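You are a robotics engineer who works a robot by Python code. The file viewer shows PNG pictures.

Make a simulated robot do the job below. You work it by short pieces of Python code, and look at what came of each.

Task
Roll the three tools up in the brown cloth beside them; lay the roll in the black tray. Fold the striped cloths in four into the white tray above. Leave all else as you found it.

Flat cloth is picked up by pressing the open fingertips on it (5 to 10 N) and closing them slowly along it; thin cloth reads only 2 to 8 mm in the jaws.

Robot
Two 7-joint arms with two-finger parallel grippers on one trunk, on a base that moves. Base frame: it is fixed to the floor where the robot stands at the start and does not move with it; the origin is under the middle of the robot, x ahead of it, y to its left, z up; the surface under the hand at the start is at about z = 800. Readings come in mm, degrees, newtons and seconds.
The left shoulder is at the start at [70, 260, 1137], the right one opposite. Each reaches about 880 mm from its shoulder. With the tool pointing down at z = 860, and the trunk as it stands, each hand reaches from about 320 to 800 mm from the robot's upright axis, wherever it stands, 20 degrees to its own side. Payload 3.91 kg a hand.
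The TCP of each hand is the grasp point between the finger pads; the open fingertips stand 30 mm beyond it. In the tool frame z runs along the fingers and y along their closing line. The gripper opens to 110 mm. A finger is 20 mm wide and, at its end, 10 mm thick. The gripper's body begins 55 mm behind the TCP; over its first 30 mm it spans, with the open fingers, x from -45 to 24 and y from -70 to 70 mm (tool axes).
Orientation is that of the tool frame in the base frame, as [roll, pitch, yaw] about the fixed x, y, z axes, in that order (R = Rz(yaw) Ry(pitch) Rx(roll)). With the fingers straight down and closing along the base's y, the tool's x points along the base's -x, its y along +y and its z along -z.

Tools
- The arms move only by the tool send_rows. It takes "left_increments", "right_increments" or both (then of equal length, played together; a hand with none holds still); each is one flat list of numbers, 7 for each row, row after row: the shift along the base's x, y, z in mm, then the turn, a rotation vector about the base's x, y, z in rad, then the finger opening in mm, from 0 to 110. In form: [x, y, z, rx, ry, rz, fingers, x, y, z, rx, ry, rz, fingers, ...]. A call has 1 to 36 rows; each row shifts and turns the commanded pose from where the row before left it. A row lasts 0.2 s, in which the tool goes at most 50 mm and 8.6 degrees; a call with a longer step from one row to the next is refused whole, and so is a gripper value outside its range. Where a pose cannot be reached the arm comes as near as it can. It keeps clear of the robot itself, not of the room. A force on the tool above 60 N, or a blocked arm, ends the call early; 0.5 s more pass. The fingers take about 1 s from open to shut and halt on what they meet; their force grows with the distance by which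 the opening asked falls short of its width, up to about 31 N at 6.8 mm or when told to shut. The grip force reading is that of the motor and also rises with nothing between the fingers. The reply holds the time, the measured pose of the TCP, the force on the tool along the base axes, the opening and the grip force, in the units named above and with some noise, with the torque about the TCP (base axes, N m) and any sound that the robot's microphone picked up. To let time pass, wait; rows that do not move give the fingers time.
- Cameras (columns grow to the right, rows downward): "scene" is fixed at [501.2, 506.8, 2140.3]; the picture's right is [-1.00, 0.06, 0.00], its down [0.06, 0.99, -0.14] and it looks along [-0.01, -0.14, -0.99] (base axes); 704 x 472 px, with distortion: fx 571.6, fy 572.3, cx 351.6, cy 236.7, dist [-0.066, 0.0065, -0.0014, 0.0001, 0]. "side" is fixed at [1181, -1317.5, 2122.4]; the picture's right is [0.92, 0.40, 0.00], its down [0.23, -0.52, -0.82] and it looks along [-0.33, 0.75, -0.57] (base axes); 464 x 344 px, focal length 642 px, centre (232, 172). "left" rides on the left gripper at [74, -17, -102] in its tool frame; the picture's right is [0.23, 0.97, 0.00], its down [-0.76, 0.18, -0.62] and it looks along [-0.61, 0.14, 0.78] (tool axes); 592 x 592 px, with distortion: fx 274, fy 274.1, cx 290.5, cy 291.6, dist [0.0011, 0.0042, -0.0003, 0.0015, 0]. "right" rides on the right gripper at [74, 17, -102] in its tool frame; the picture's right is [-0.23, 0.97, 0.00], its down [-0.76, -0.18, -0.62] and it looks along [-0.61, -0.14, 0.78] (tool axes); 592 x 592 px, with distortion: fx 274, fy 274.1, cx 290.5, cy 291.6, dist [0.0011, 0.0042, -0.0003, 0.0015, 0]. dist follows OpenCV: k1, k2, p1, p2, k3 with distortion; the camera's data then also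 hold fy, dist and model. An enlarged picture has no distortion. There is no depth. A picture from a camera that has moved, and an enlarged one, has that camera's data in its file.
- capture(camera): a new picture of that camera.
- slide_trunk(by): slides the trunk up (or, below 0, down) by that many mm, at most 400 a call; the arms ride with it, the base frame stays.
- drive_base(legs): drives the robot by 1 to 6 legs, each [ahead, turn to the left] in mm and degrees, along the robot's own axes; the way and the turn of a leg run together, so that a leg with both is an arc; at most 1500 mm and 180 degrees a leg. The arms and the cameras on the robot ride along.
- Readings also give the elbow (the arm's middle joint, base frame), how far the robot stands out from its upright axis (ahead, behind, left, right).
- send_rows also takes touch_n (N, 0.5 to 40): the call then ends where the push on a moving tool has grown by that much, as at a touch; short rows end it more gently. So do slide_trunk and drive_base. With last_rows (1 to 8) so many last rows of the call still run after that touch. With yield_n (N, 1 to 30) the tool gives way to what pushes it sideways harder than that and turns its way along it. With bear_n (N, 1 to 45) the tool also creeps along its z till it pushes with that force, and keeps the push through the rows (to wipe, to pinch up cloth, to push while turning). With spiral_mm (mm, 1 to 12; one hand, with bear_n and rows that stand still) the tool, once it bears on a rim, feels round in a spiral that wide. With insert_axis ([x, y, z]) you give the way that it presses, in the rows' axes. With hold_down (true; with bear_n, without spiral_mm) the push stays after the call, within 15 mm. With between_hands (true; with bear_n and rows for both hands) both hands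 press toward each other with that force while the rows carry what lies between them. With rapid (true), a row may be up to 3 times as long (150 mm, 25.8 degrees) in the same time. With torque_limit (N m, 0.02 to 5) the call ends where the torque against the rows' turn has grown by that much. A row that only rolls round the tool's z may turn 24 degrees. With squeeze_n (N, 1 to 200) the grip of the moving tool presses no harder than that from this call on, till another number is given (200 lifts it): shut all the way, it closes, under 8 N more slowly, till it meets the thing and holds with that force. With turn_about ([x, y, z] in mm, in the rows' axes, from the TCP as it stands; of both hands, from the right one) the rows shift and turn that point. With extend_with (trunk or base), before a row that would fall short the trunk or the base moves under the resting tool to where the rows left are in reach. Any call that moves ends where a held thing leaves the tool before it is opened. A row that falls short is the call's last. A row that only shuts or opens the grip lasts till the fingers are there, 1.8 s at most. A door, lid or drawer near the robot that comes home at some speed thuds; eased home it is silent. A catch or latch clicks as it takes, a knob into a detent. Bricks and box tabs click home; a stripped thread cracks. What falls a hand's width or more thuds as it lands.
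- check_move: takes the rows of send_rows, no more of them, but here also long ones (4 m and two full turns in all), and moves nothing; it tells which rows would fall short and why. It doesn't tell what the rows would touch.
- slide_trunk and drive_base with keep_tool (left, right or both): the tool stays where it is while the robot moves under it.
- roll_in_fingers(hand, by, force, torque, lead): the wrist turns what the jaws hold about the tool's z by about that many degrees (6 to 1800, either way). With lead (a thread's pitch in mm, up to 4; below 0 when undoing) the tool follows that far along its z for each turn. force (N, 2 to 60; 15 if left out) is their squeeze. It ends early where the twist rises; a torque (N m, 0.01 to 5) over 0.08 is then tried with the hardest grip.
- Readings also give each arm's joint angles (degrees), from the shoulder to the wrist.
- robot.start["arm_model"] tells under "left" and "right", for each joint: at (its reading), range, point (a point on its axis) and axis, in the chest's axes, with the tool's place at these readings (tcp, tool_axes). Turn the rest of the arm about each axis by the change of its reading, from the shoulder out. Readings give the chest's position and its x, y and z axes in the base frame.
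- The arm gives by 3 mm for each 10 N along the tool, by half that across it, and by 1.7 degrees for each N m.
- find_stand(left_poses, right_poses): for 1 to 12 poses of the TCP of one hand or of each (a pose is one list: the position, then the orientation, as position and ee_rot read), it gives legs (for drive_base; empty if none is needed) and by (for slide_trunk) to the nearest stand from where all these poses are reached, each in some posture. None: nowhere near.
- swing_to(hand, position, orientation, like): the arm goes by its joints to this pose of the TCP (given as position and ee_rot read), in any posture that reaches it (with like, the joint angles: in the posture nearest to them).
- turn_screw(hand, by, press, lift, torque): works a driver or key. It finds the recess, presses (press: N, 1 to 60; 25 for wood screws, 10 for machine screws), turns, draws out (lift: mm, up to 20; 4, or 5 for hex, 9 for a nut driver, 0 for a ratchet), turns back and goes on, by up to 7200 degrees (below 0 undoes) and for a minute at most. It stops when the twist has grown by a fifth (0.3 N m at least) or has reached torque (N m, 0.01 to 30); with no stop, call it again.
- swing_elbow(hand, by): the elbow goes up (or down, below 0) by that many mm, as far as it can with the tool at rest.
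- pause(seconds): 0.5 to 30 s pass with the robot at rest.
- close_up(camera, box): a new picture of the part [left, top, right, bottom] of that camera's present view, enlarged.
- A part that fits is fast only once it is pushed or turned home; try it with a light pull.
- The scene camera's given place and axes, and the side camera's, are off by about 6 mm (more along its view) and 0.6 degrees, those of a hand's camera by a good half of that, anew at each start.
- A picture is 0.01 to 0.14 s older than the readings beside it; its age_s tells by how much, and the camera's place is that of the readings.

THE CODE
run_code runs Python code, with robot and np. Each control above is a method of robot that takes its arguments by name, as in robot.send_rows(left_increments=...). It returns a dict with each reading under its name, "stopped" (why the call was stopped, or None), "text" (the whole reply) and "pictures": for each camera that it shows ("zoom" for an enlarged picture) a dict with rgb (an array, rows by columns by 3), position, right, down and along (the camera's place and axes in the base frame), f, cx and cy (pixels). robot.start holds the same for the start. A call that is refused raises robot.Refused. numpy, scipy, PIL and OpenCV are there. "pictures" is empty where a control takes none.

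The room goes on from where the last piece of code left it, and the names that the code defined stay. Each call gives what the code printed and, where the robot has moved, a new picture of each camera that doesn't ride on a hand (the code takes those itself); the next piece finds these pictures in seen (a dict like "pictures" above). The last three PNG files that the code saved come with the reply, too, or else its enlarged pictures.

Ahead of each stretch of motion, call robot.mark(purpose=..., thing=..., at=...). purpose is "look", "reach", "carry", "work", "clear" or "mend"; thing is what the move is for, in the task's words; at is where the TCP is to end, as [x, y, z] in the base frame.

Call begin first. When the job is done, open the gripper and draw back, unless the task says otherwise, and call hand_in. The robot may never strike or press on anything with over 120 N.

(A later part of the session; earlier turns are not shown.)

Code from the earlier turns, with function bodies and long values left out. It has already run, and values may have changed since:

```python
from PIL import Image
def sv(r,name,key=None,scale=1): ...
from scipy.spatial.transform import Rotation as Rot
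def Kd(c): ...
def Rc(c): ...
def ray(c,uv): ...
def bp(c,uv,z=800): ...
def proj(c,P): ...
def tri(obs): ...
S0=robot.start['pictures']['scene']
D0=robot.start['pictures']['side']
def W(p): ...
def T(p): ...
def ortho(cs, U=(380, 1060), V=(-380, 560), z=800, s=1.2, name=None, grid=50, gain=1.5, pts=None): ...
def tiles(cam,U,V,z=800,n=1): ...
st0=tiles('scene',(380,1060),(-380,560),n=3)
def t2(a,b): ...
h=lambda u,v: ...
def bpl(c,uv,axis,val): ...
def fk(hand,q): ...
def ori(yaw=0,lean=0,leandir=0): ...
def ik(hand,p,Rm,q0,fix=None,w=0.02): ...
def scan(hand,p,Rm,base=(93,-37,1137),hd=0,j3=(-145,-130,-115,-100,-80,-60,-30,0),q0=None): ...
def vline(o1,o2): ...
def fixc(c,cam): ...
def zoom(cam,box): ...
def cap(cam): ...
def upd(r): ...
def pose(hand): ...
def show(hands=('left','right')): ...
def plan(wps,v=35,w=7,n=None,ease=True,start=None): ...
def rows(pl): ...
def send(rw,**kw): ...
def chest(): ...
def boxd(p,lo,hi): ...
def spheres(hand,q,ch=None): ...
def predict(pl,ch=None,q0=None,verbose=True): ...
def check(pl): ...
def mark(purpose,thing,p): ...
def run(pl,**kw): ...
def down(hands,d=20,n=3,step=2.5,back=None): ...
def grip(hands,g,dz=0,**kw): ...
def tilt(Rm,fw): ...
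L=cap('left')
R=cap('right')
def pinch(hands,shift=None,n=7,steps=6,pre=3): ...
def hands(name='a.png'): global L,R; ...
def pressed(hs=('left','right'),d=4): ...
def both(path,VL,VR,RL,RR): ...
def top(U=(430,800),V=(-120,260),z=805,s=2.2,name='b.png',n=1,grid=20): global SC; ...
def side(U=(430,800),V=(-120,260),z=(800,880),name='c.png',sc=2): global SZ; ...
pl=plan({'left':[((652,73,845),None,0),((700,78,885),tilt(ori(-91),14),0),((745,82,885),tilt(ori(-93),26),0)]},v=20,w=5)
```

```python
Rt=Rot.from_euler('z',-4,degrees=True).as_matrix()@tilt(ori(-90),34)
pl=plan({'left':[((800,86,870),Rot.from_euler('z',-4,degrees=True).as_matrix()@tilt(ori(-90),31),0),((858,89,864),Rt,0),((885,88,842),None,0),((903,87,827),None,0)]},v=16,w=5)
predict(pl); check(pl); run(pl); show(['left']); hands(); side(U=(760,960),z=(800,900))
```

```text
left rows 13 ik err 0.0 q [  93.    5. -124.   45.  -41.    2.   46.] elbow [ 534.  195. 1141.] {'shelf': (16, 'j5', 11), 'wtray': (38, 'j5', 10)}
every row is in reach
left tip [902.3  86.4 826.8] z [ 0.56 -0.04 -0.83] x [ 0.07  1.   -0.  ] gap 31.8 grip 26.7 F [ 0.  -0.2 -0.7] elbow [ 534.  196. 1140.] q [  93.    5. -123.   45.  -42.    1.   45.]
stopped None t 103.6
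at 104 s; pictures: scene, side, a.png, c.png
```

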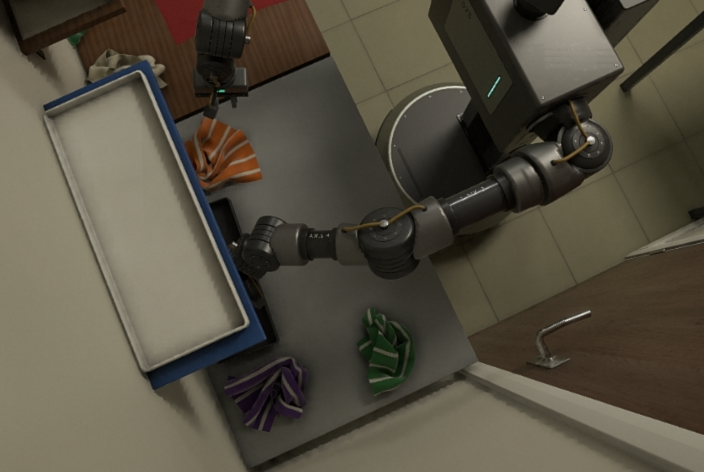

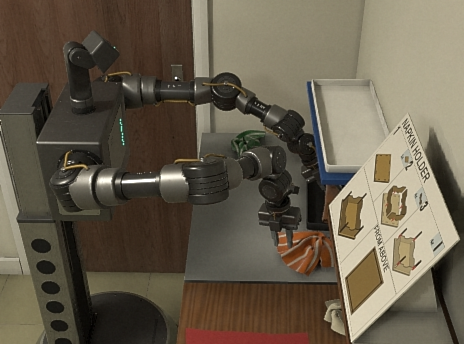

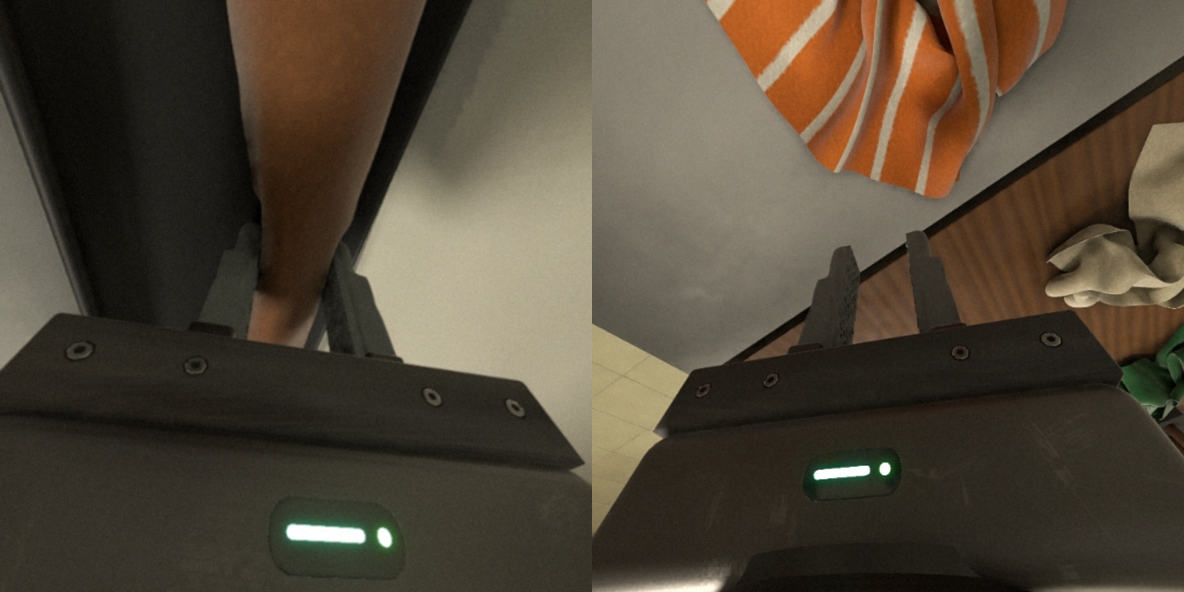

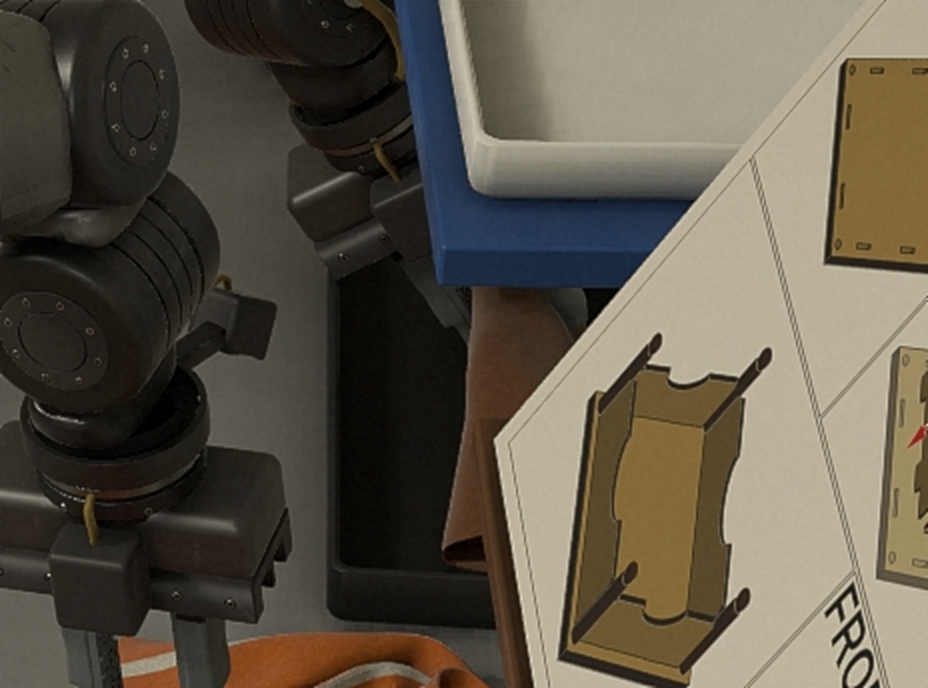

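```python
down(['left'],d=14,n=2,step=2); show(['left'])
p,Rm=pose('left')
mark('clear','the roll',(760,90,880))
run(plan({'left':[(p+[2,0,5],None,50)]},n=3,ease=False)); 
pl=plan({'left':[(p+[2,0,5]-45*Rm[:,2],None,54),((835,90,875),None,54),((790,95,885),None,50)]},v=18); predict(pl); run(pl); show(['left']); hands(); side(U=(760,960),z=(800,900))
```

```text
STOP: stopped in row 7 (left hand): the force on the tool changed by as much as was asked; the commanded pose now lies on the row's line, as far along as the tool got
left tip [903.2  86.6 818.8] z [ 0.56 -0.04 -0.83] x [ 0.07  1.   -0.  ] gap 31.8 grip 27.0 F [ 0.   0.  -0.7] elbow [ 534.  194. 1133.] q [  92.    5. -123.   44.  -42.    2.   45.]
stopped stopped in row 7 (left hand): the force on the tool changed by as much as was asked; the commanded pose now lies on the row's line, as far along as the tool got t 105.5
left rows 10 ik err 0.0 q [ 105.   20. -118.   88.  -53.  -16.   63.] elbow [ 509.  292. 1216.] {'shelf': (8, 'j5', 2), 'wtray': (29, 'j5', 3)}
left tip [790.3  94.9 885.2] z [ 0.56 -0.04 -0.83] x [ 0.07  1.   -0.  ] gap 49.8 grip 0.0 F [-0.1 -0.2  0.3] elbow [ 509.  294. 1214.] q [ 104.   20. -117.   88.  -53.  -16.   62.]
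stopped None t 108.8
at 109 s; pictures: scene, side, a.png, c.png
```

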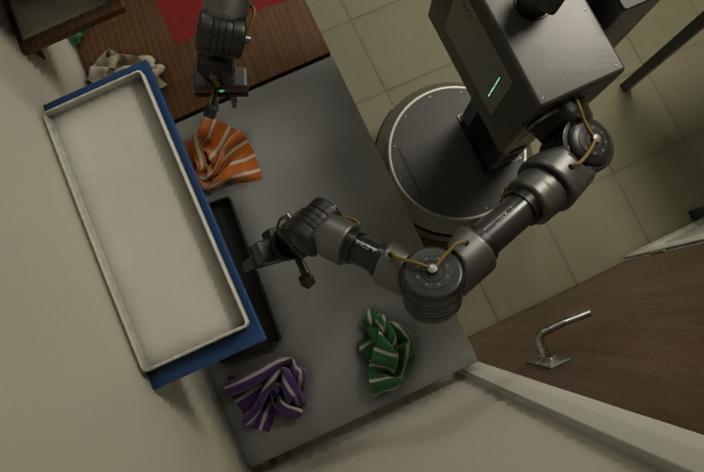

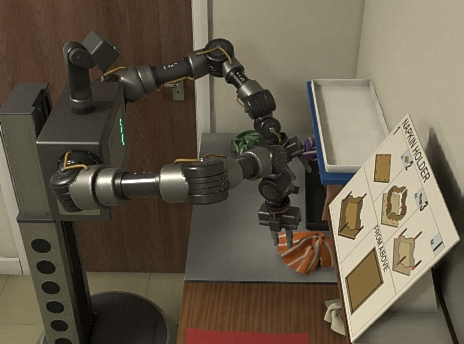

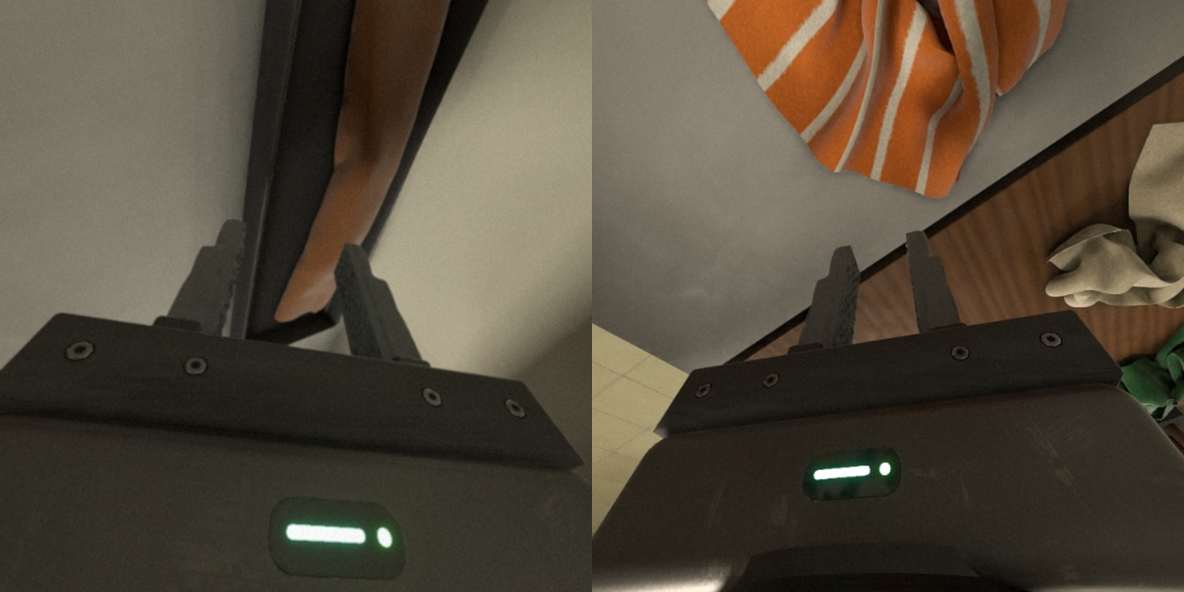

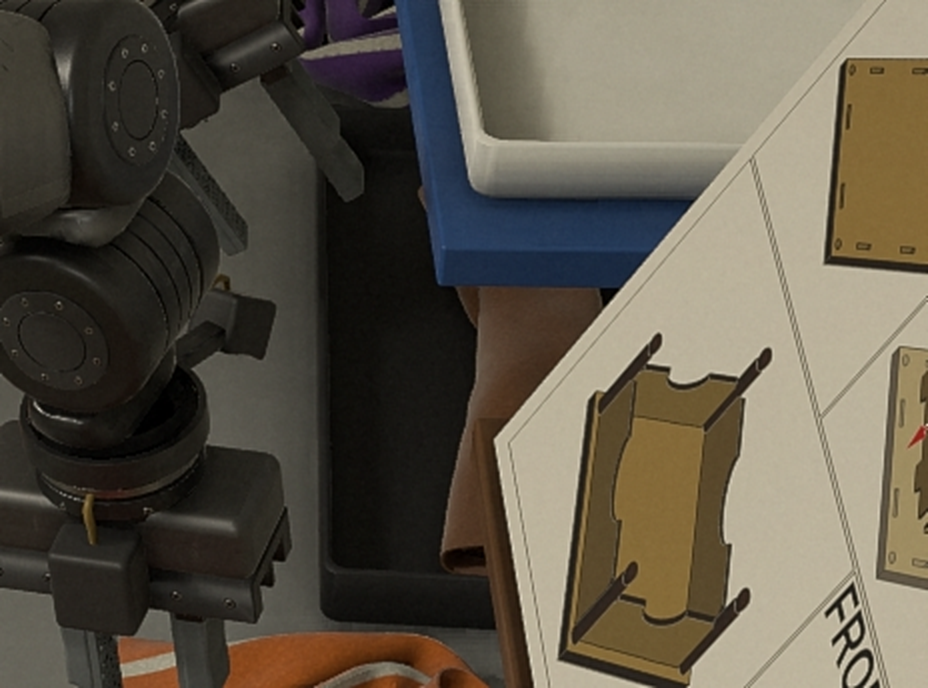

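```python
z=zoom('left',[200,0,520,350]); Image.fromarray(np.clip(z['rgb']*1.6,0,255).astype(np.uint8)).resize((900,900),Image.LANCZOS).save('a.png')
ortho([L],U=(770,1010),V=(-120,300),s=2.6,z=815,name='c.png',grid=20,gain=2);
ortho([cap('scene')]+tiles('scene',(770,1010),(-120,300),z=835),U=(770,1010),V=(-120,300),s=2.6,z=835,name='b.png',grid=20,gain=2.6);
```

```text
at 109 s; pictures: a.png, c.png, b.png
```

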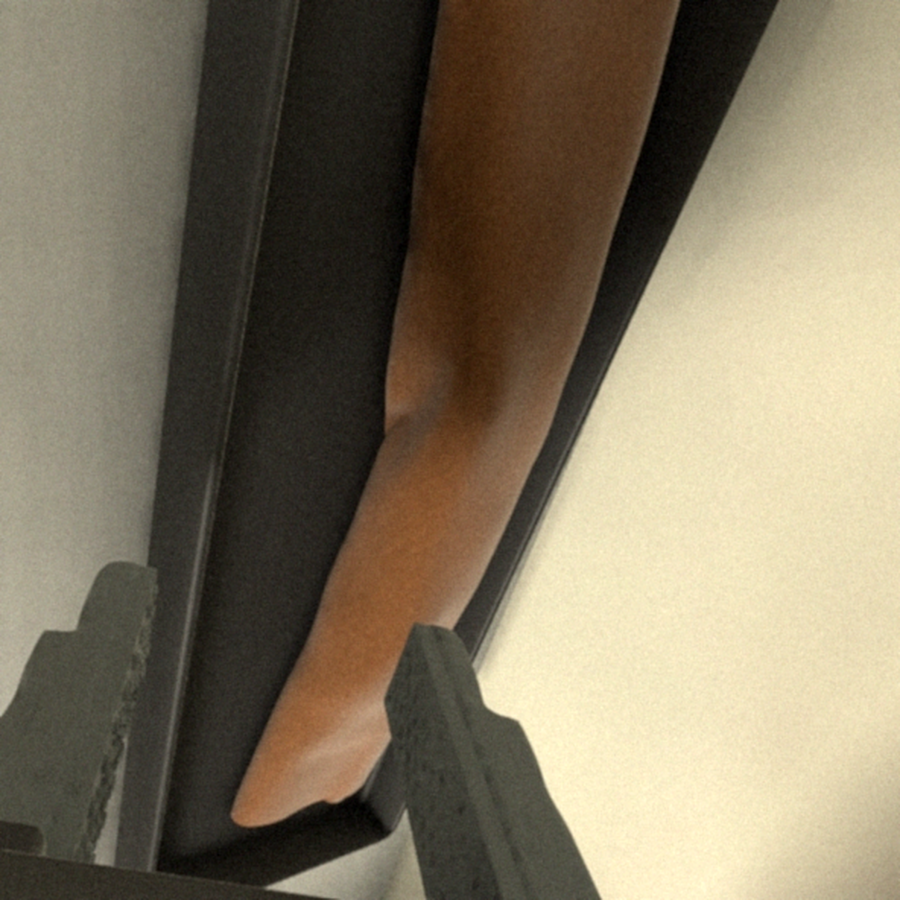

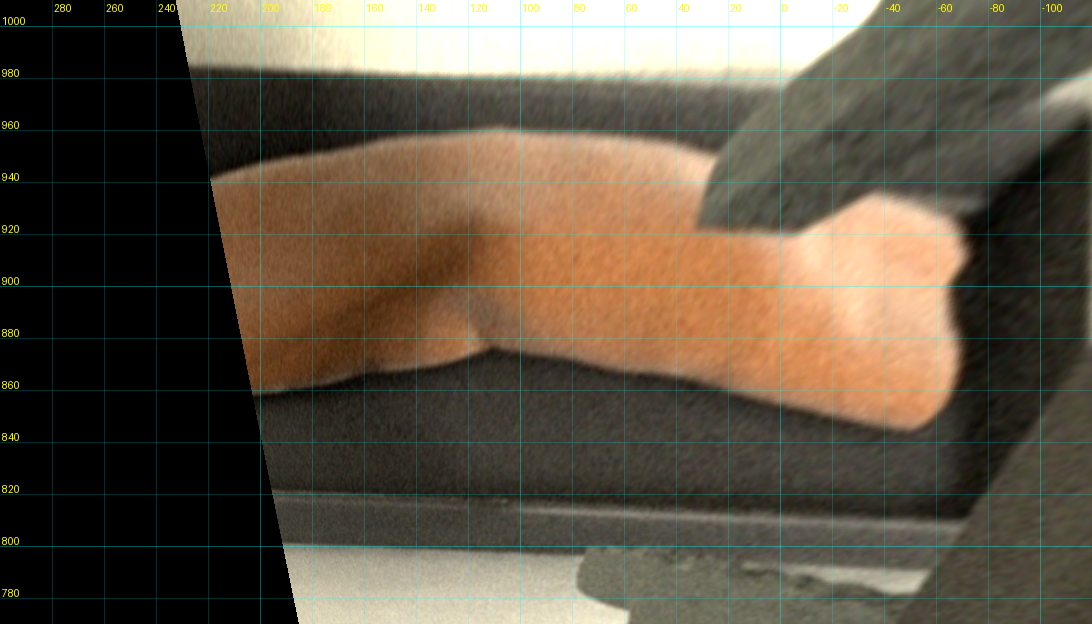

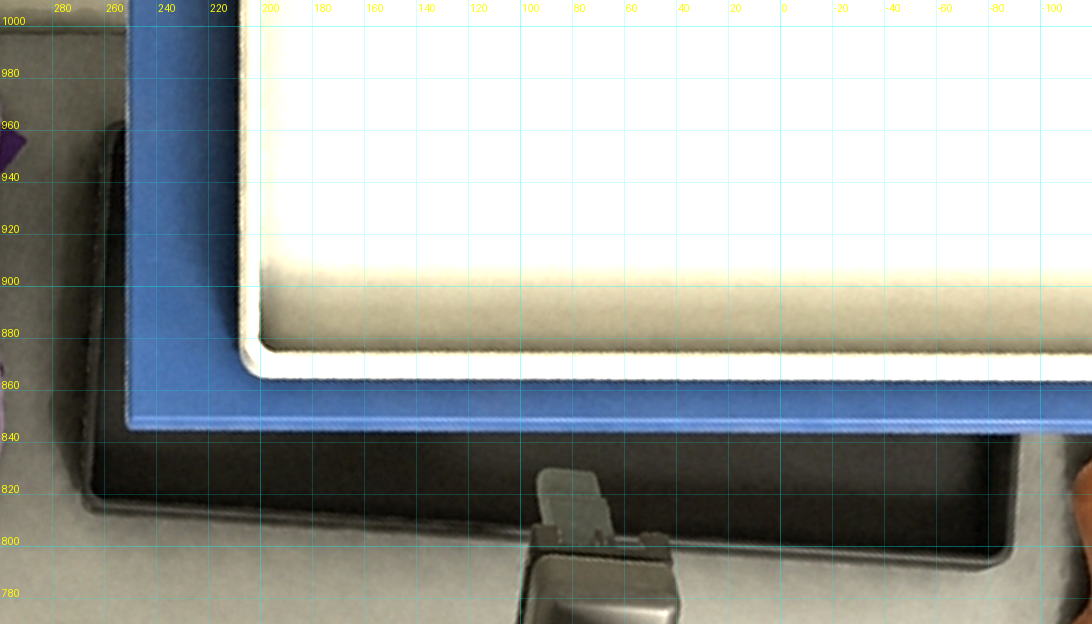

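```python
Zr=zoom('right',[270,70,430,230]); Image.fromarray(Zr['rgb']).resize((888,888),Image.LANCZOS).save('a.png')
q=proj(S0,[W([780,-285,810])])[0]; Zs=zoom('scene',[q[0]-45,q[1]-25,q[0]+45,q[1]+35]); Image.fromarray(Zs['rgb']).save('b.png')
q=proj(D0,[W([780,-285,810])])[0]; Zt=zoom('side',[q[0]-32,q[1]-32,q[0]+32,q[1]+16]); Image.fromarray(Zt['rgb']).resize((928,688),Image.LANCZOS).save('c.png')
```

```text
at 109 s; pictures: a.png, b.png, c.png
```

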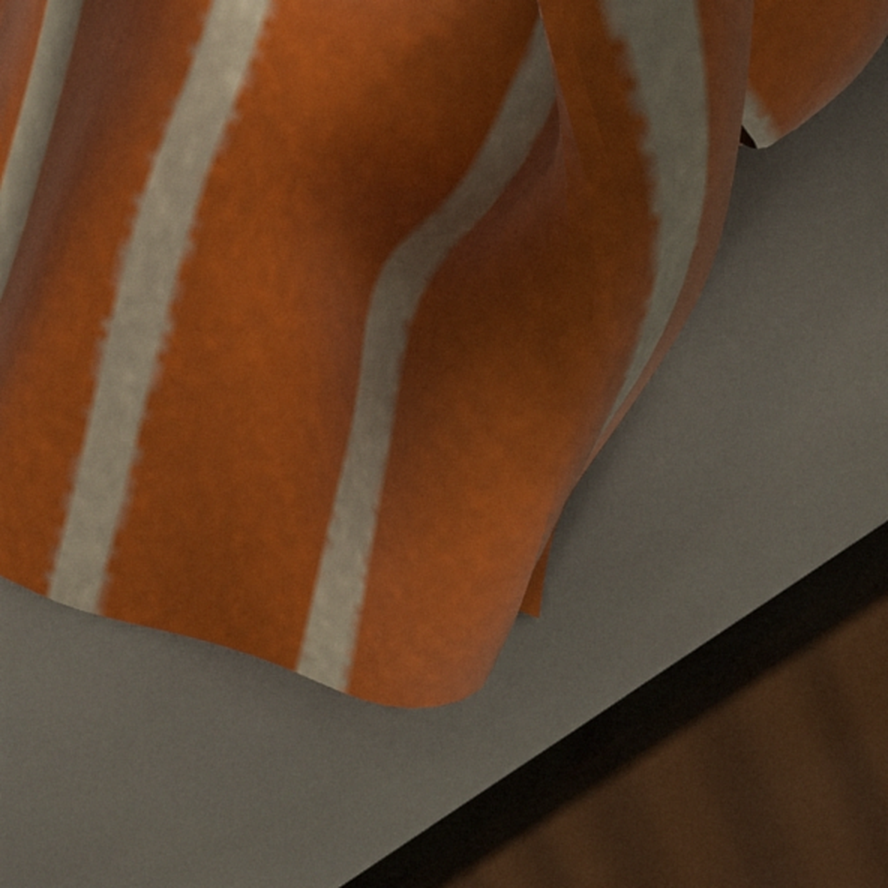

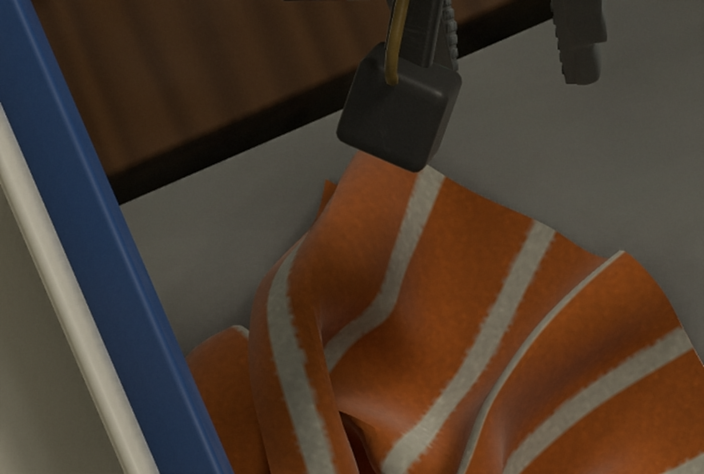

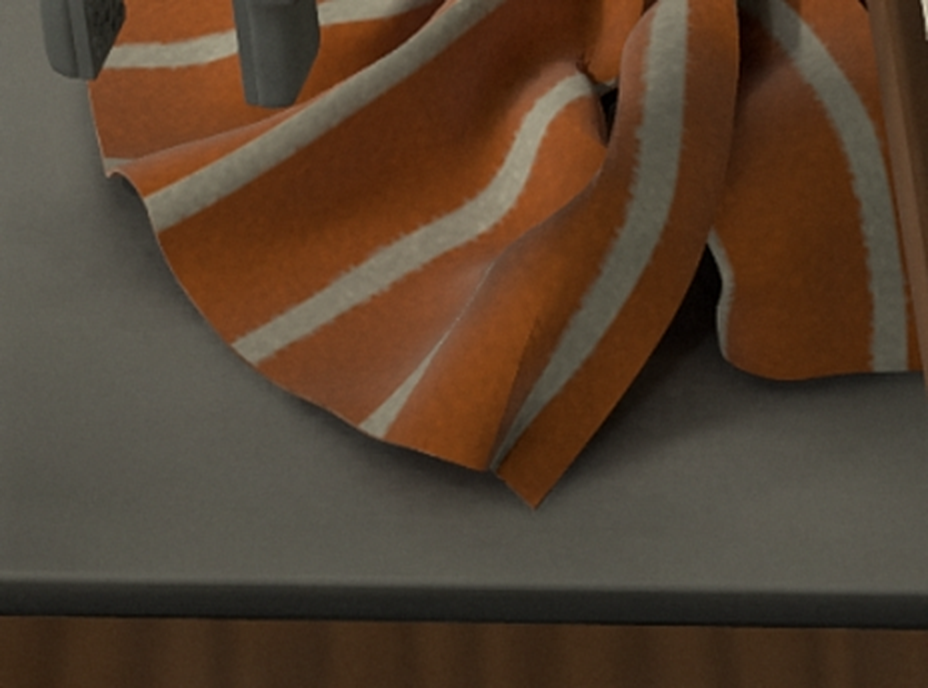

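```python
k=888/592
def t3(*o):
    P,e=tri(list(o)); return T(P).round(1),np.round(e,1)
print('B',t3((Zr,(539/k,617/k)),(Zs,(329,180)),(Zt,h(535,510))))
print('stripe6 end',t3((Zr,(322/k,681/k)),(Zs,(436,170)),(Zt,h(372,434))))
print('stripe5 end',t3((Zr,(77/k,606/k)),(Zs,(544,225)),(Zt,h(241,356))))
print('pleat top',t3((Zr,(465/k,700/k)),(Zt,h(480,470))))
print('B on table',T(bp(Zr,(539/k,617/k),802)),T(bp(Zs,(329,180),802)),T(bp(Zt,h(535,510),802)))
```

```text
B (array([ 785. , -299. ,  801.4]), array([0.7, 1.6, 2.1]))
stripe6 end (array([ 752.5, -285.1,  808.5]), array([0.8, 1.8, 1.9]))
stripe5 end (array([ 728.3, -257. ,  802.8]), array([1.3, 1.6, 0.8]))
pleat top (array([ 771.7, -299.3,  812.3]), array([3.5, 3.5]))
B on table [ 784.2735643  -299.05046406  802.        ] [ 783.43517039 -298.20633496  802.        ] [ 787.09718719 -299.31840198  802.        ]
at 109 s; pictures: none, as the robot has not moved
```

```python
for ll in (15,22,28):
    RA=ori(-97,ll,-97); RB=ori(-127,14,53)
    pl=plan({'left':[((750,20,880),None,34),((727,-118,835),RA,28),((725,-122,812),None,None)],
         'right':[((735,-280,880),None,34),((772,-294,845),RB,36),((777,-288,825),None,None)]})
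    predict(pl); check(pl)
```

```text
left rows 10 ik err 0.0 q [  94.  -13. -121.   40.  -58.   35.   55.] elbow [ 519.   77. 1145.] {'shelf': (33, 'j5', 9), 'wtray': (51, 'j5', 9)}
right rows 10 ik err 0.0 q [  97.   22. -114.   64.  -59.   17.  -96.] elbow [ 523. -448. 1167.] {'shelf': (28, 'j5', 10), 'wtray': (53, 'j5', 5)}
 arm-arm (103, 'body', 'cam', 9)
every row is in reach
left rows 11 ik err 0.0 q [  92.   -7. -115.   45.  -54.   33.   55.] elbow [ 528.  114. 1139.] {'shelf': (29, 'j5', 10), 'wtray': (48, 'j5', 9)}
right rows 11 ik err 0.0 q [  97.   22. -114.   64.  -59.   17.  -96.] elbow [ 523. -448. 1167.] {'shelf': (28, 'j6', 7), 'wtray': (53, 'j5', 6)}
 arm-arm (117, 'body', 'body', 10)
every row is in reach
left rows 11 ik err 0.0 q [  91.   -2. -112.   49.  -50.   33.   55.] elbow [ 532.  142. 1130.] {'shelf': (30, 'j5', 10), 'wtray': (48, 'j5', 9)}
right rows 11 ik err 0.0 q [  97.   22. -114.   64.  -59.   17.  -96.] elbow [ 523. -448. 1167.] {'shelf': (28, 'j6', 7), 'wtray': (53, 'j5', 6)}
 arm-arm (126, 'body', 'cam', 10)
every row is in reach
at 109 s; pictures: scene, side
```

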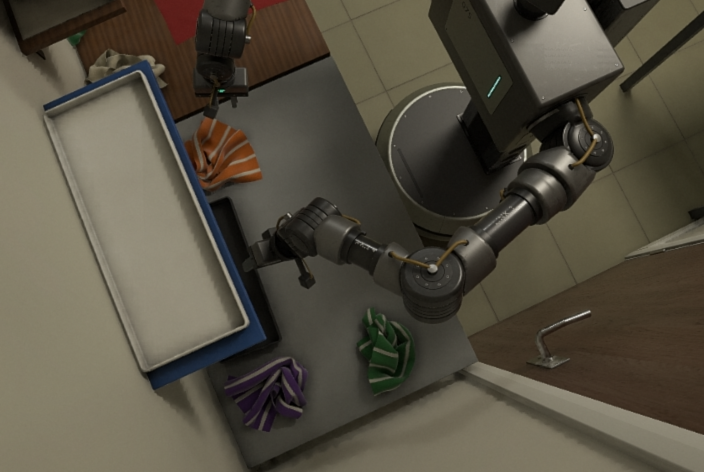

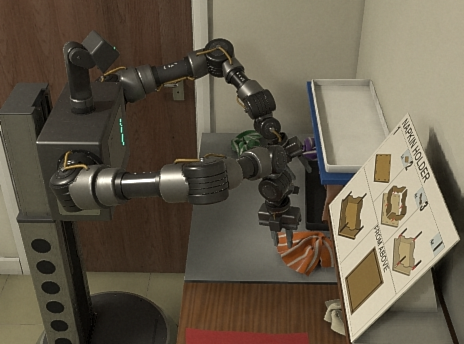

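```python
RA=ori(-97,13,-97); RB=ori(-127,14,53)
pl=plan({'left':[((750,20,880),None,34),((727,-116,838),RA,28),((725,-120,818),None,None)],
     'right':[((735,-280,880),None,34),((772,-294,848),RB,36),((777,-288,828),None,None)]})
predict(pl); mark('reach','the orange striped cloth',(725,-120,802)); run(pl); show(); hands()
ortho([L],U=(670,790),V=(-180,-60),s=5,z=803,name='b.png',grid=20,gain=1.3);
ortho([R],U=(720,840),V=(-340,-220),s=5,z=806,name='c.png',grid=20,gain=1.3);
```

```text
left rows 10 ik err 0.1 q [  95.  -14. -122.   39.  -59.   36.   55.] elbow [ 516.   69. 1150.] {'shelf': (34, 'j5', 9), 'wtray': (51, 'j5', 9)}
right rows 10 ik err 0.0 q [  97.   22. -114.   64.  -59.   17.  -96.] elbow [ 523. -448. 1169.] {'shelf': (27, 'j6', 7), 'wtray': (54, 'j5', 5)}
 arm-arm (100, 'body', 'cam', 9)
left tip [ 724.4 -120.2  817.8] z [-0.03 -0.22 -0.97] x [ 0.12  0.97 -0.22] gap 29.8 grip 0.1 F [ 0.1 -0.5 -0.1] elbow [ 515.   62. 1143.] q [  93.  -15. -120.   35.  -63.   36.   51.]
right tip [ 777.  -288.6  827.8] z [ 0.15  0.19 -0.97] x [0.58 0.77 0.24] gap 36.0 grip 0.1 F [0.5 0.4 0.2] elbow [ 523. -448. 1169.] q [  97.   22. -114.   64.  -59.   17.  -96.]
stopped None t 111.5
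at 111 s; pictures: scene, side, a.png, b.png, c.png
```

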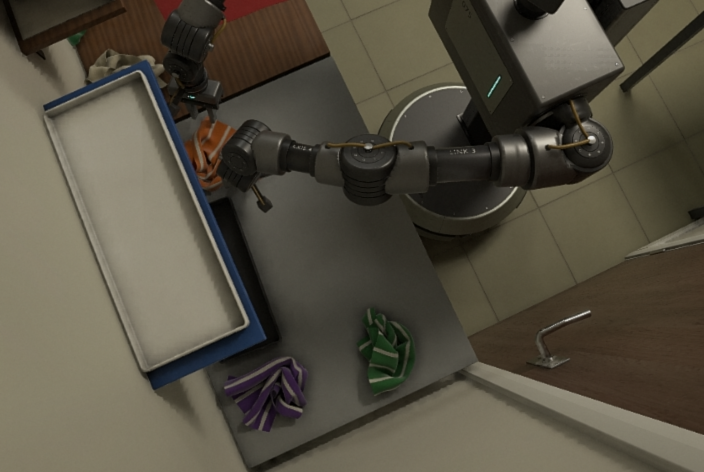

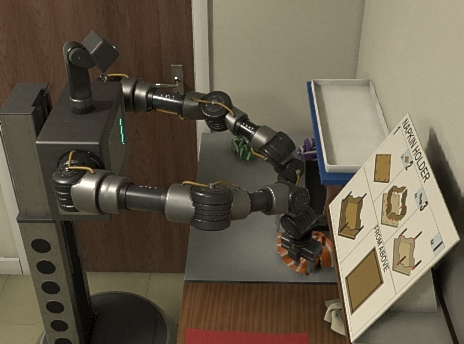

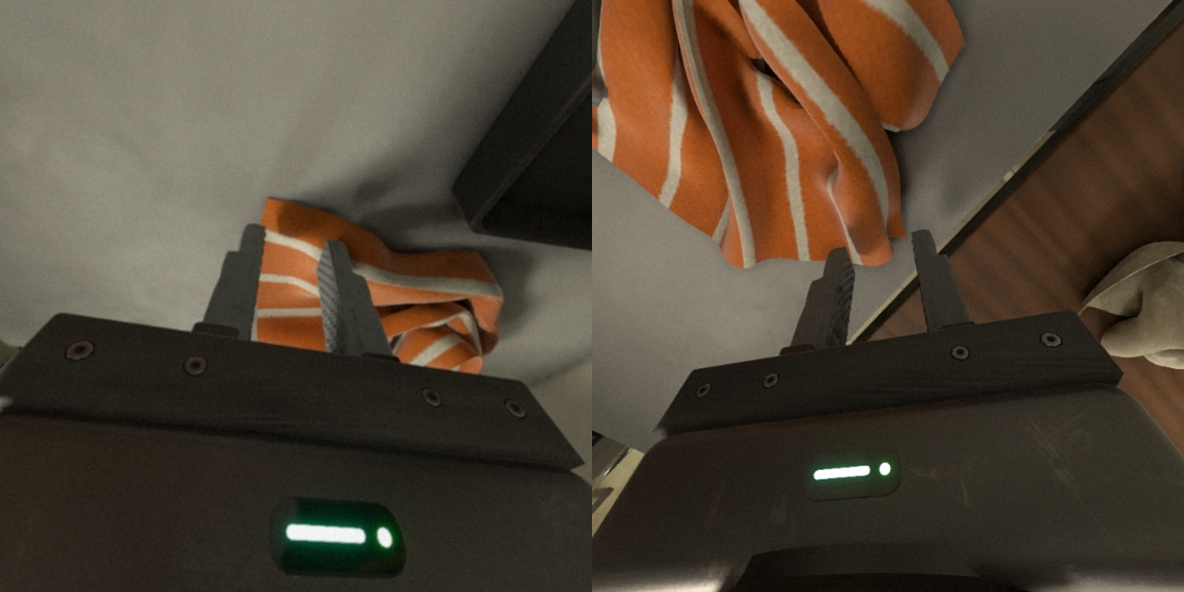

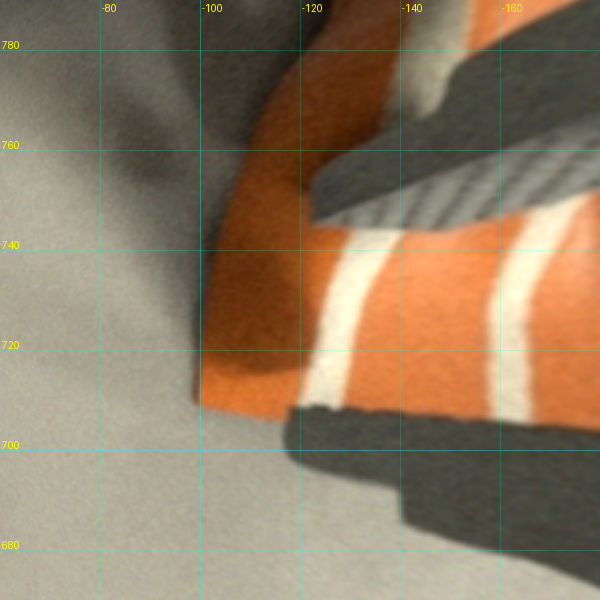

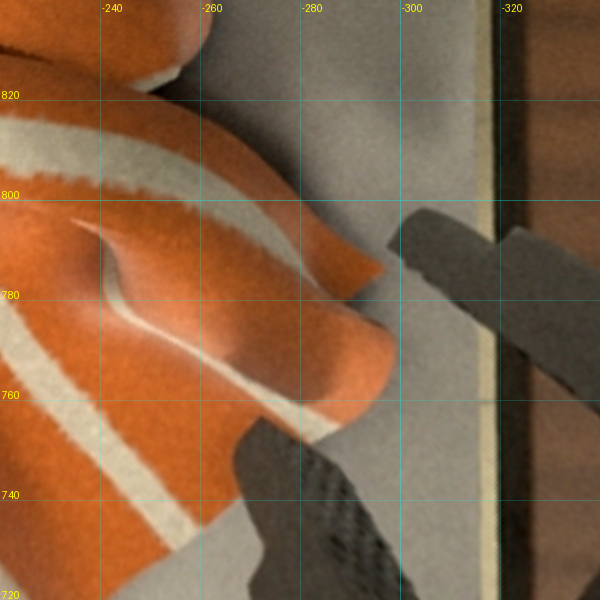

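```python
run(plan({'left':[((726,-118,805),None,28)],'right':[((775,-282,806),None,32)]},v=12))
mark('work','the orange striped cloth',(726,-118,803))
r=pinch(['left','right'],shift={'left':(6,0,0),'right':(0,0,0)},n=7,steps=7,pre=4); show(); hands()
```

```text
left tip [ 732.  -118.1  803.4] z [-0.03 -0.22 -0.98] x [ 0.12  0.97 -0.22] gap 2.2 grip 30.6 F [-1.  -0.4  5.1] elbow [ 509.   47. 1128.] q [  92.  -18. -127.   29.  -59.   42.   52.]
right tip [ 775.7 -279.4  803.7] z [ 0.15  0.2  -0.97] x [0.58 0.77 0.25] gap 2.6 grip 30.7 F [-1.2  0.   9. ] elbow [ 527. -441. 1151.] q [  94.   21. -114.   62.  -58.   16.  -96.]
stopped None t 117.4
at 117 s; pictures: scene, side, a.png
```

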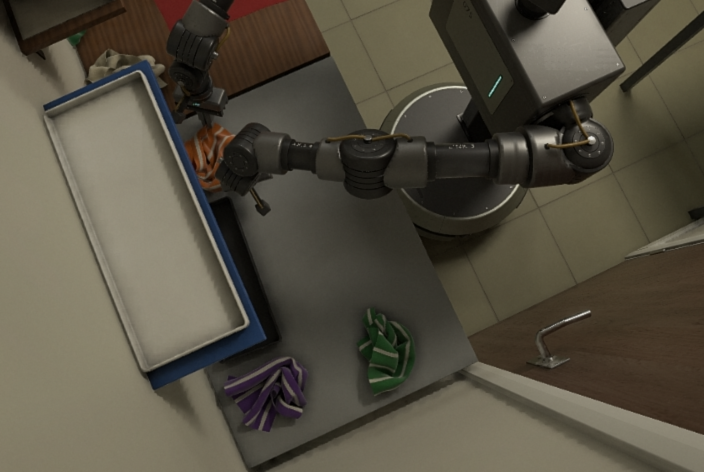

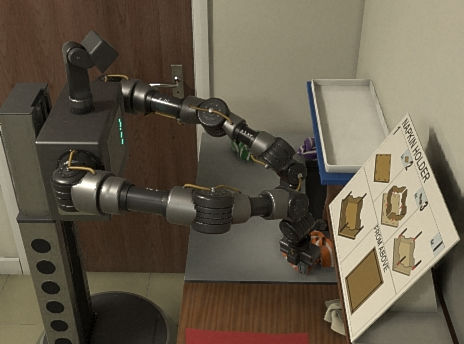

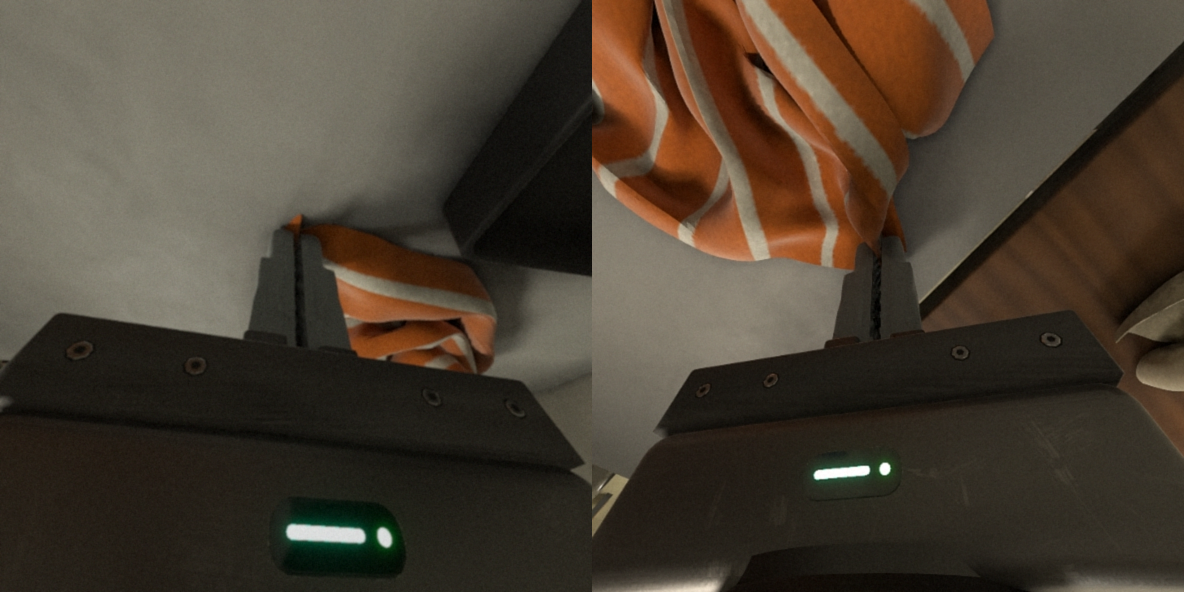

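```python
RLh=ori(-90,5,-90); RRh=ori(-180,0,0)
pl=plan({'left':[((715,-100,840),None,0),((630,-30,900),ori(-93,10,-90),0),((535,25,945),RLh,0)],
         'right':[((750,-275,840),None,0),((640,-222,900),ori(-155,8,30),0),((535,-180,945),RRh,0)]},v=28,start=pressed())
predict(pl); check(pl); mark('work','the orange striped cloth',(535,25,1085)); run(pl); show()
r=upd(robot.slide_trunk(by=140)); show(); hands(); side(U=(420,680),V=(-260,80),z=(800,1100))
```

```text
left rows 13 ik err 0.0 q [111.  20. -99. 116. -75.  17.  97.] elbow [ 494.  285. 1267.] {'shelf': (34, 'j5', 2), 'wtray': (51, 'j5', 2)}
right rows 13 ik err 0.0 q [109.  17. -95. 115. -83.  17.   9.] elbow [ 511. -417. 1256.] {'shelf': (33, 'j5', 1)}
 arm-arm (89, 'j6', 'j6', 12)
every row is in reach
left tip [535.6  24.  945.6] z [ 0.  -0.1 -1. ] x [ 0.   1.  -0.1] gap 2.2 grip 31.0 F [ 0.8 -7.4 -0.5] elbow [ 488.  283. 1289.] q [ 116.   19. -104.  117.  -68.   18.   99.]
right tip [ 534.4 -178.7  944.9] z [-0.    0.01 -1.  ] x [ 1.    0.01 -0.  ] gap 3.0 grip 30.6 F [-0.3  7.6  0.6] elbow [ 496. -412. 1300.] q [ 117.   16. -106.  117.  -70.   20.   11.]
stopped None t 120.4
left tip [ 535.7   24.1 1084.8] z [ 0.  -0.1 -1. ] x [ 0.   1.  -0.1] gap 2.2 grip 31.0 F [ 0.4 -8.2 -0.8] elbow [ 489.  283. 1429.] q [ 115.   19. -104.  117.  -68.   18.   98.]
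right tip [ 534.5 -179.3 1084.4] z [-0.01  0.01 -1.  ] x [ 1.    0.01 -0.01] gap 3.0 grip 30.6 F [-0.5  8.   0.4] elbow [ 496. -412. 1440.] q [ 117.   16. -106.  117.  -70.   20.   11.]
stopped None t 122.7
at 123 s; pictures: scene, side, a.png, c.png
```

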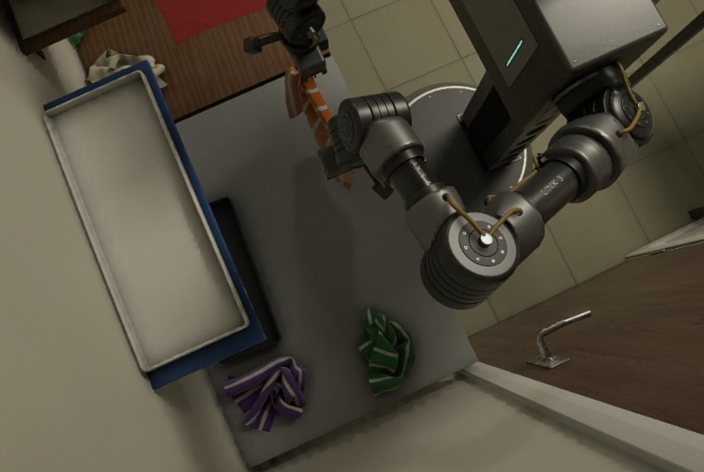

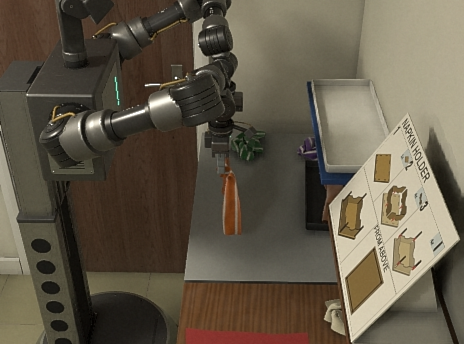

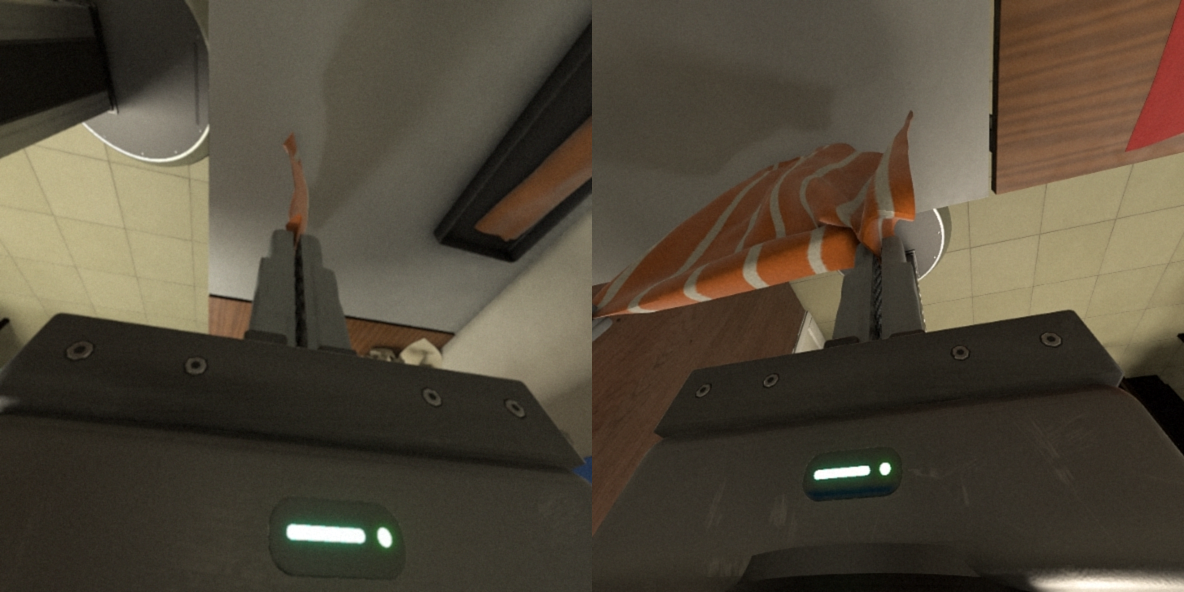

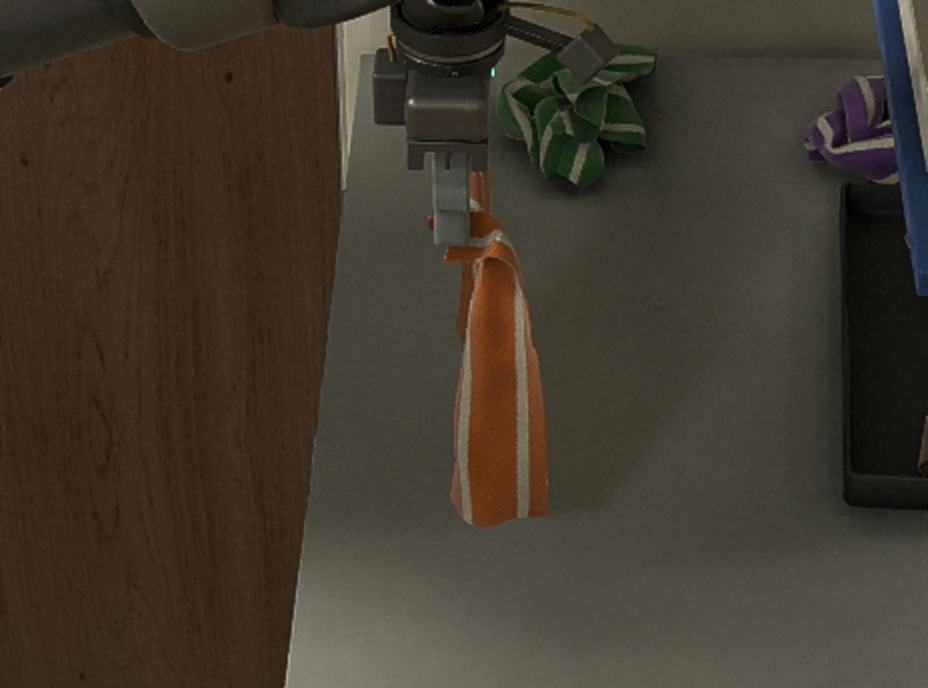

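```python
Zr=zoom('right',[120,70,380,330]); Image.fromarray(Zr['rgb']).resize((888,888),Image.LANCZOS).save('a.png')
top(U=(440,680),V=(-300,100),z=830,s=2.6)
Zl=zoom('left',[200,90,380,270]); Image.fromarray(Zl['rgb']).save('c.png')
```

```text
at 126 s; pictures: a.png, b.png, c.png
```

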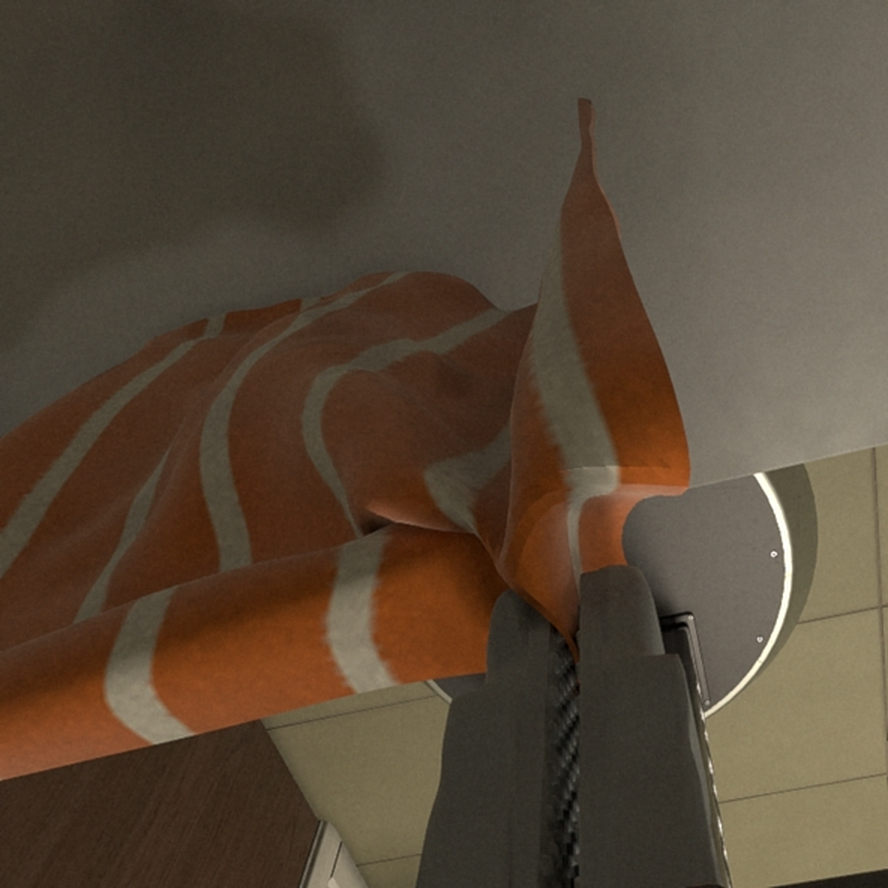

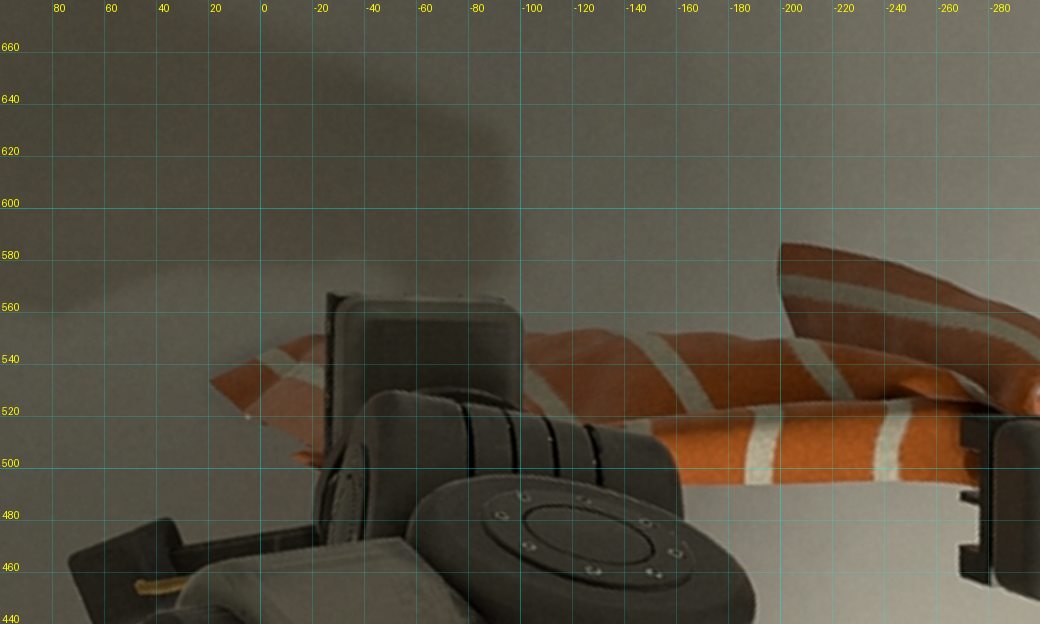

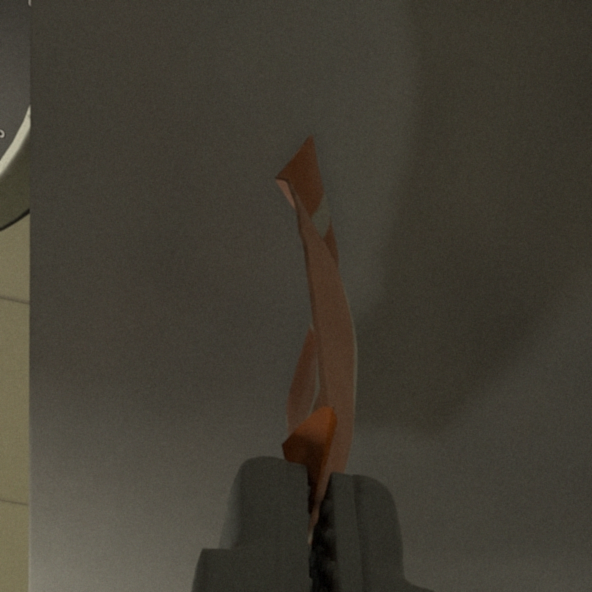

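```python
def two(path,RLf,RRf):
    # path rows: U, Vmid, z, separation, forward lean, gap
    return {'left':[((u,v+s/2,z),tilt(RLf,a),g) for u,v,z,s,a,g in path],'right':[((u,v-s/2,z),tilt(RRf,a),g) for u,v,z,s,a,g in path]}
RRh2=ori(-205)
pl=plan(two([(495,-92,1075,200,0,0),(500,-92,1056,200,0,0),(560,-72,1018,200,4,0),(630,-58,962,200,10,0),(685,-52,912,200,14,0)],RLh,RRh2),v=22,w=6)
predict(pl); check(pl); run(pl); show(); hands(); top(U=(440,760),V=(-260,140),z=803,s=2.6); side(U=(450,720),V=(-240,100),z=(800,930))
```

```text
left rows 18 ik err 0.0 q [  96.   16. -118.   91.  -54.   -7.   73.] elbow [ 525.  264. 1303.] {}
right rows 18 ik err 0.0 q [  97.    6. -120.   86.  -59.   -5.   16.] elbow [ 540. -346. 1309.] {}
 arm-arm (81, 'body', 'body', 4)
every row is in reach
left tip [683.9  48.6 913.6] z [ 0.24 -0.08 -0.97] x [ 0.02  1.   -0.08] gap 2.2 grip 31.3 F [ 0.2 -3.1  0. ] elbow [ 524.  267. 1299.] q [  96.   16. -117.   91.  -56.   -7.   73.]
right tip [ 683.9 -152.2  912.7] z [ 0.24 -0.01 -0.97] x [ 0.88 -0.42  0.22] gap 2.4 grip 30.8 F [0.4 3.5 0. ] elbow [ 540. -346. 1305.] q [  96.    6. -119.   85.  -60.   -5.   15.]
stopped None t 130.5
at 131 s; pictures: scene, side, a.png, b.png, c.png
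```

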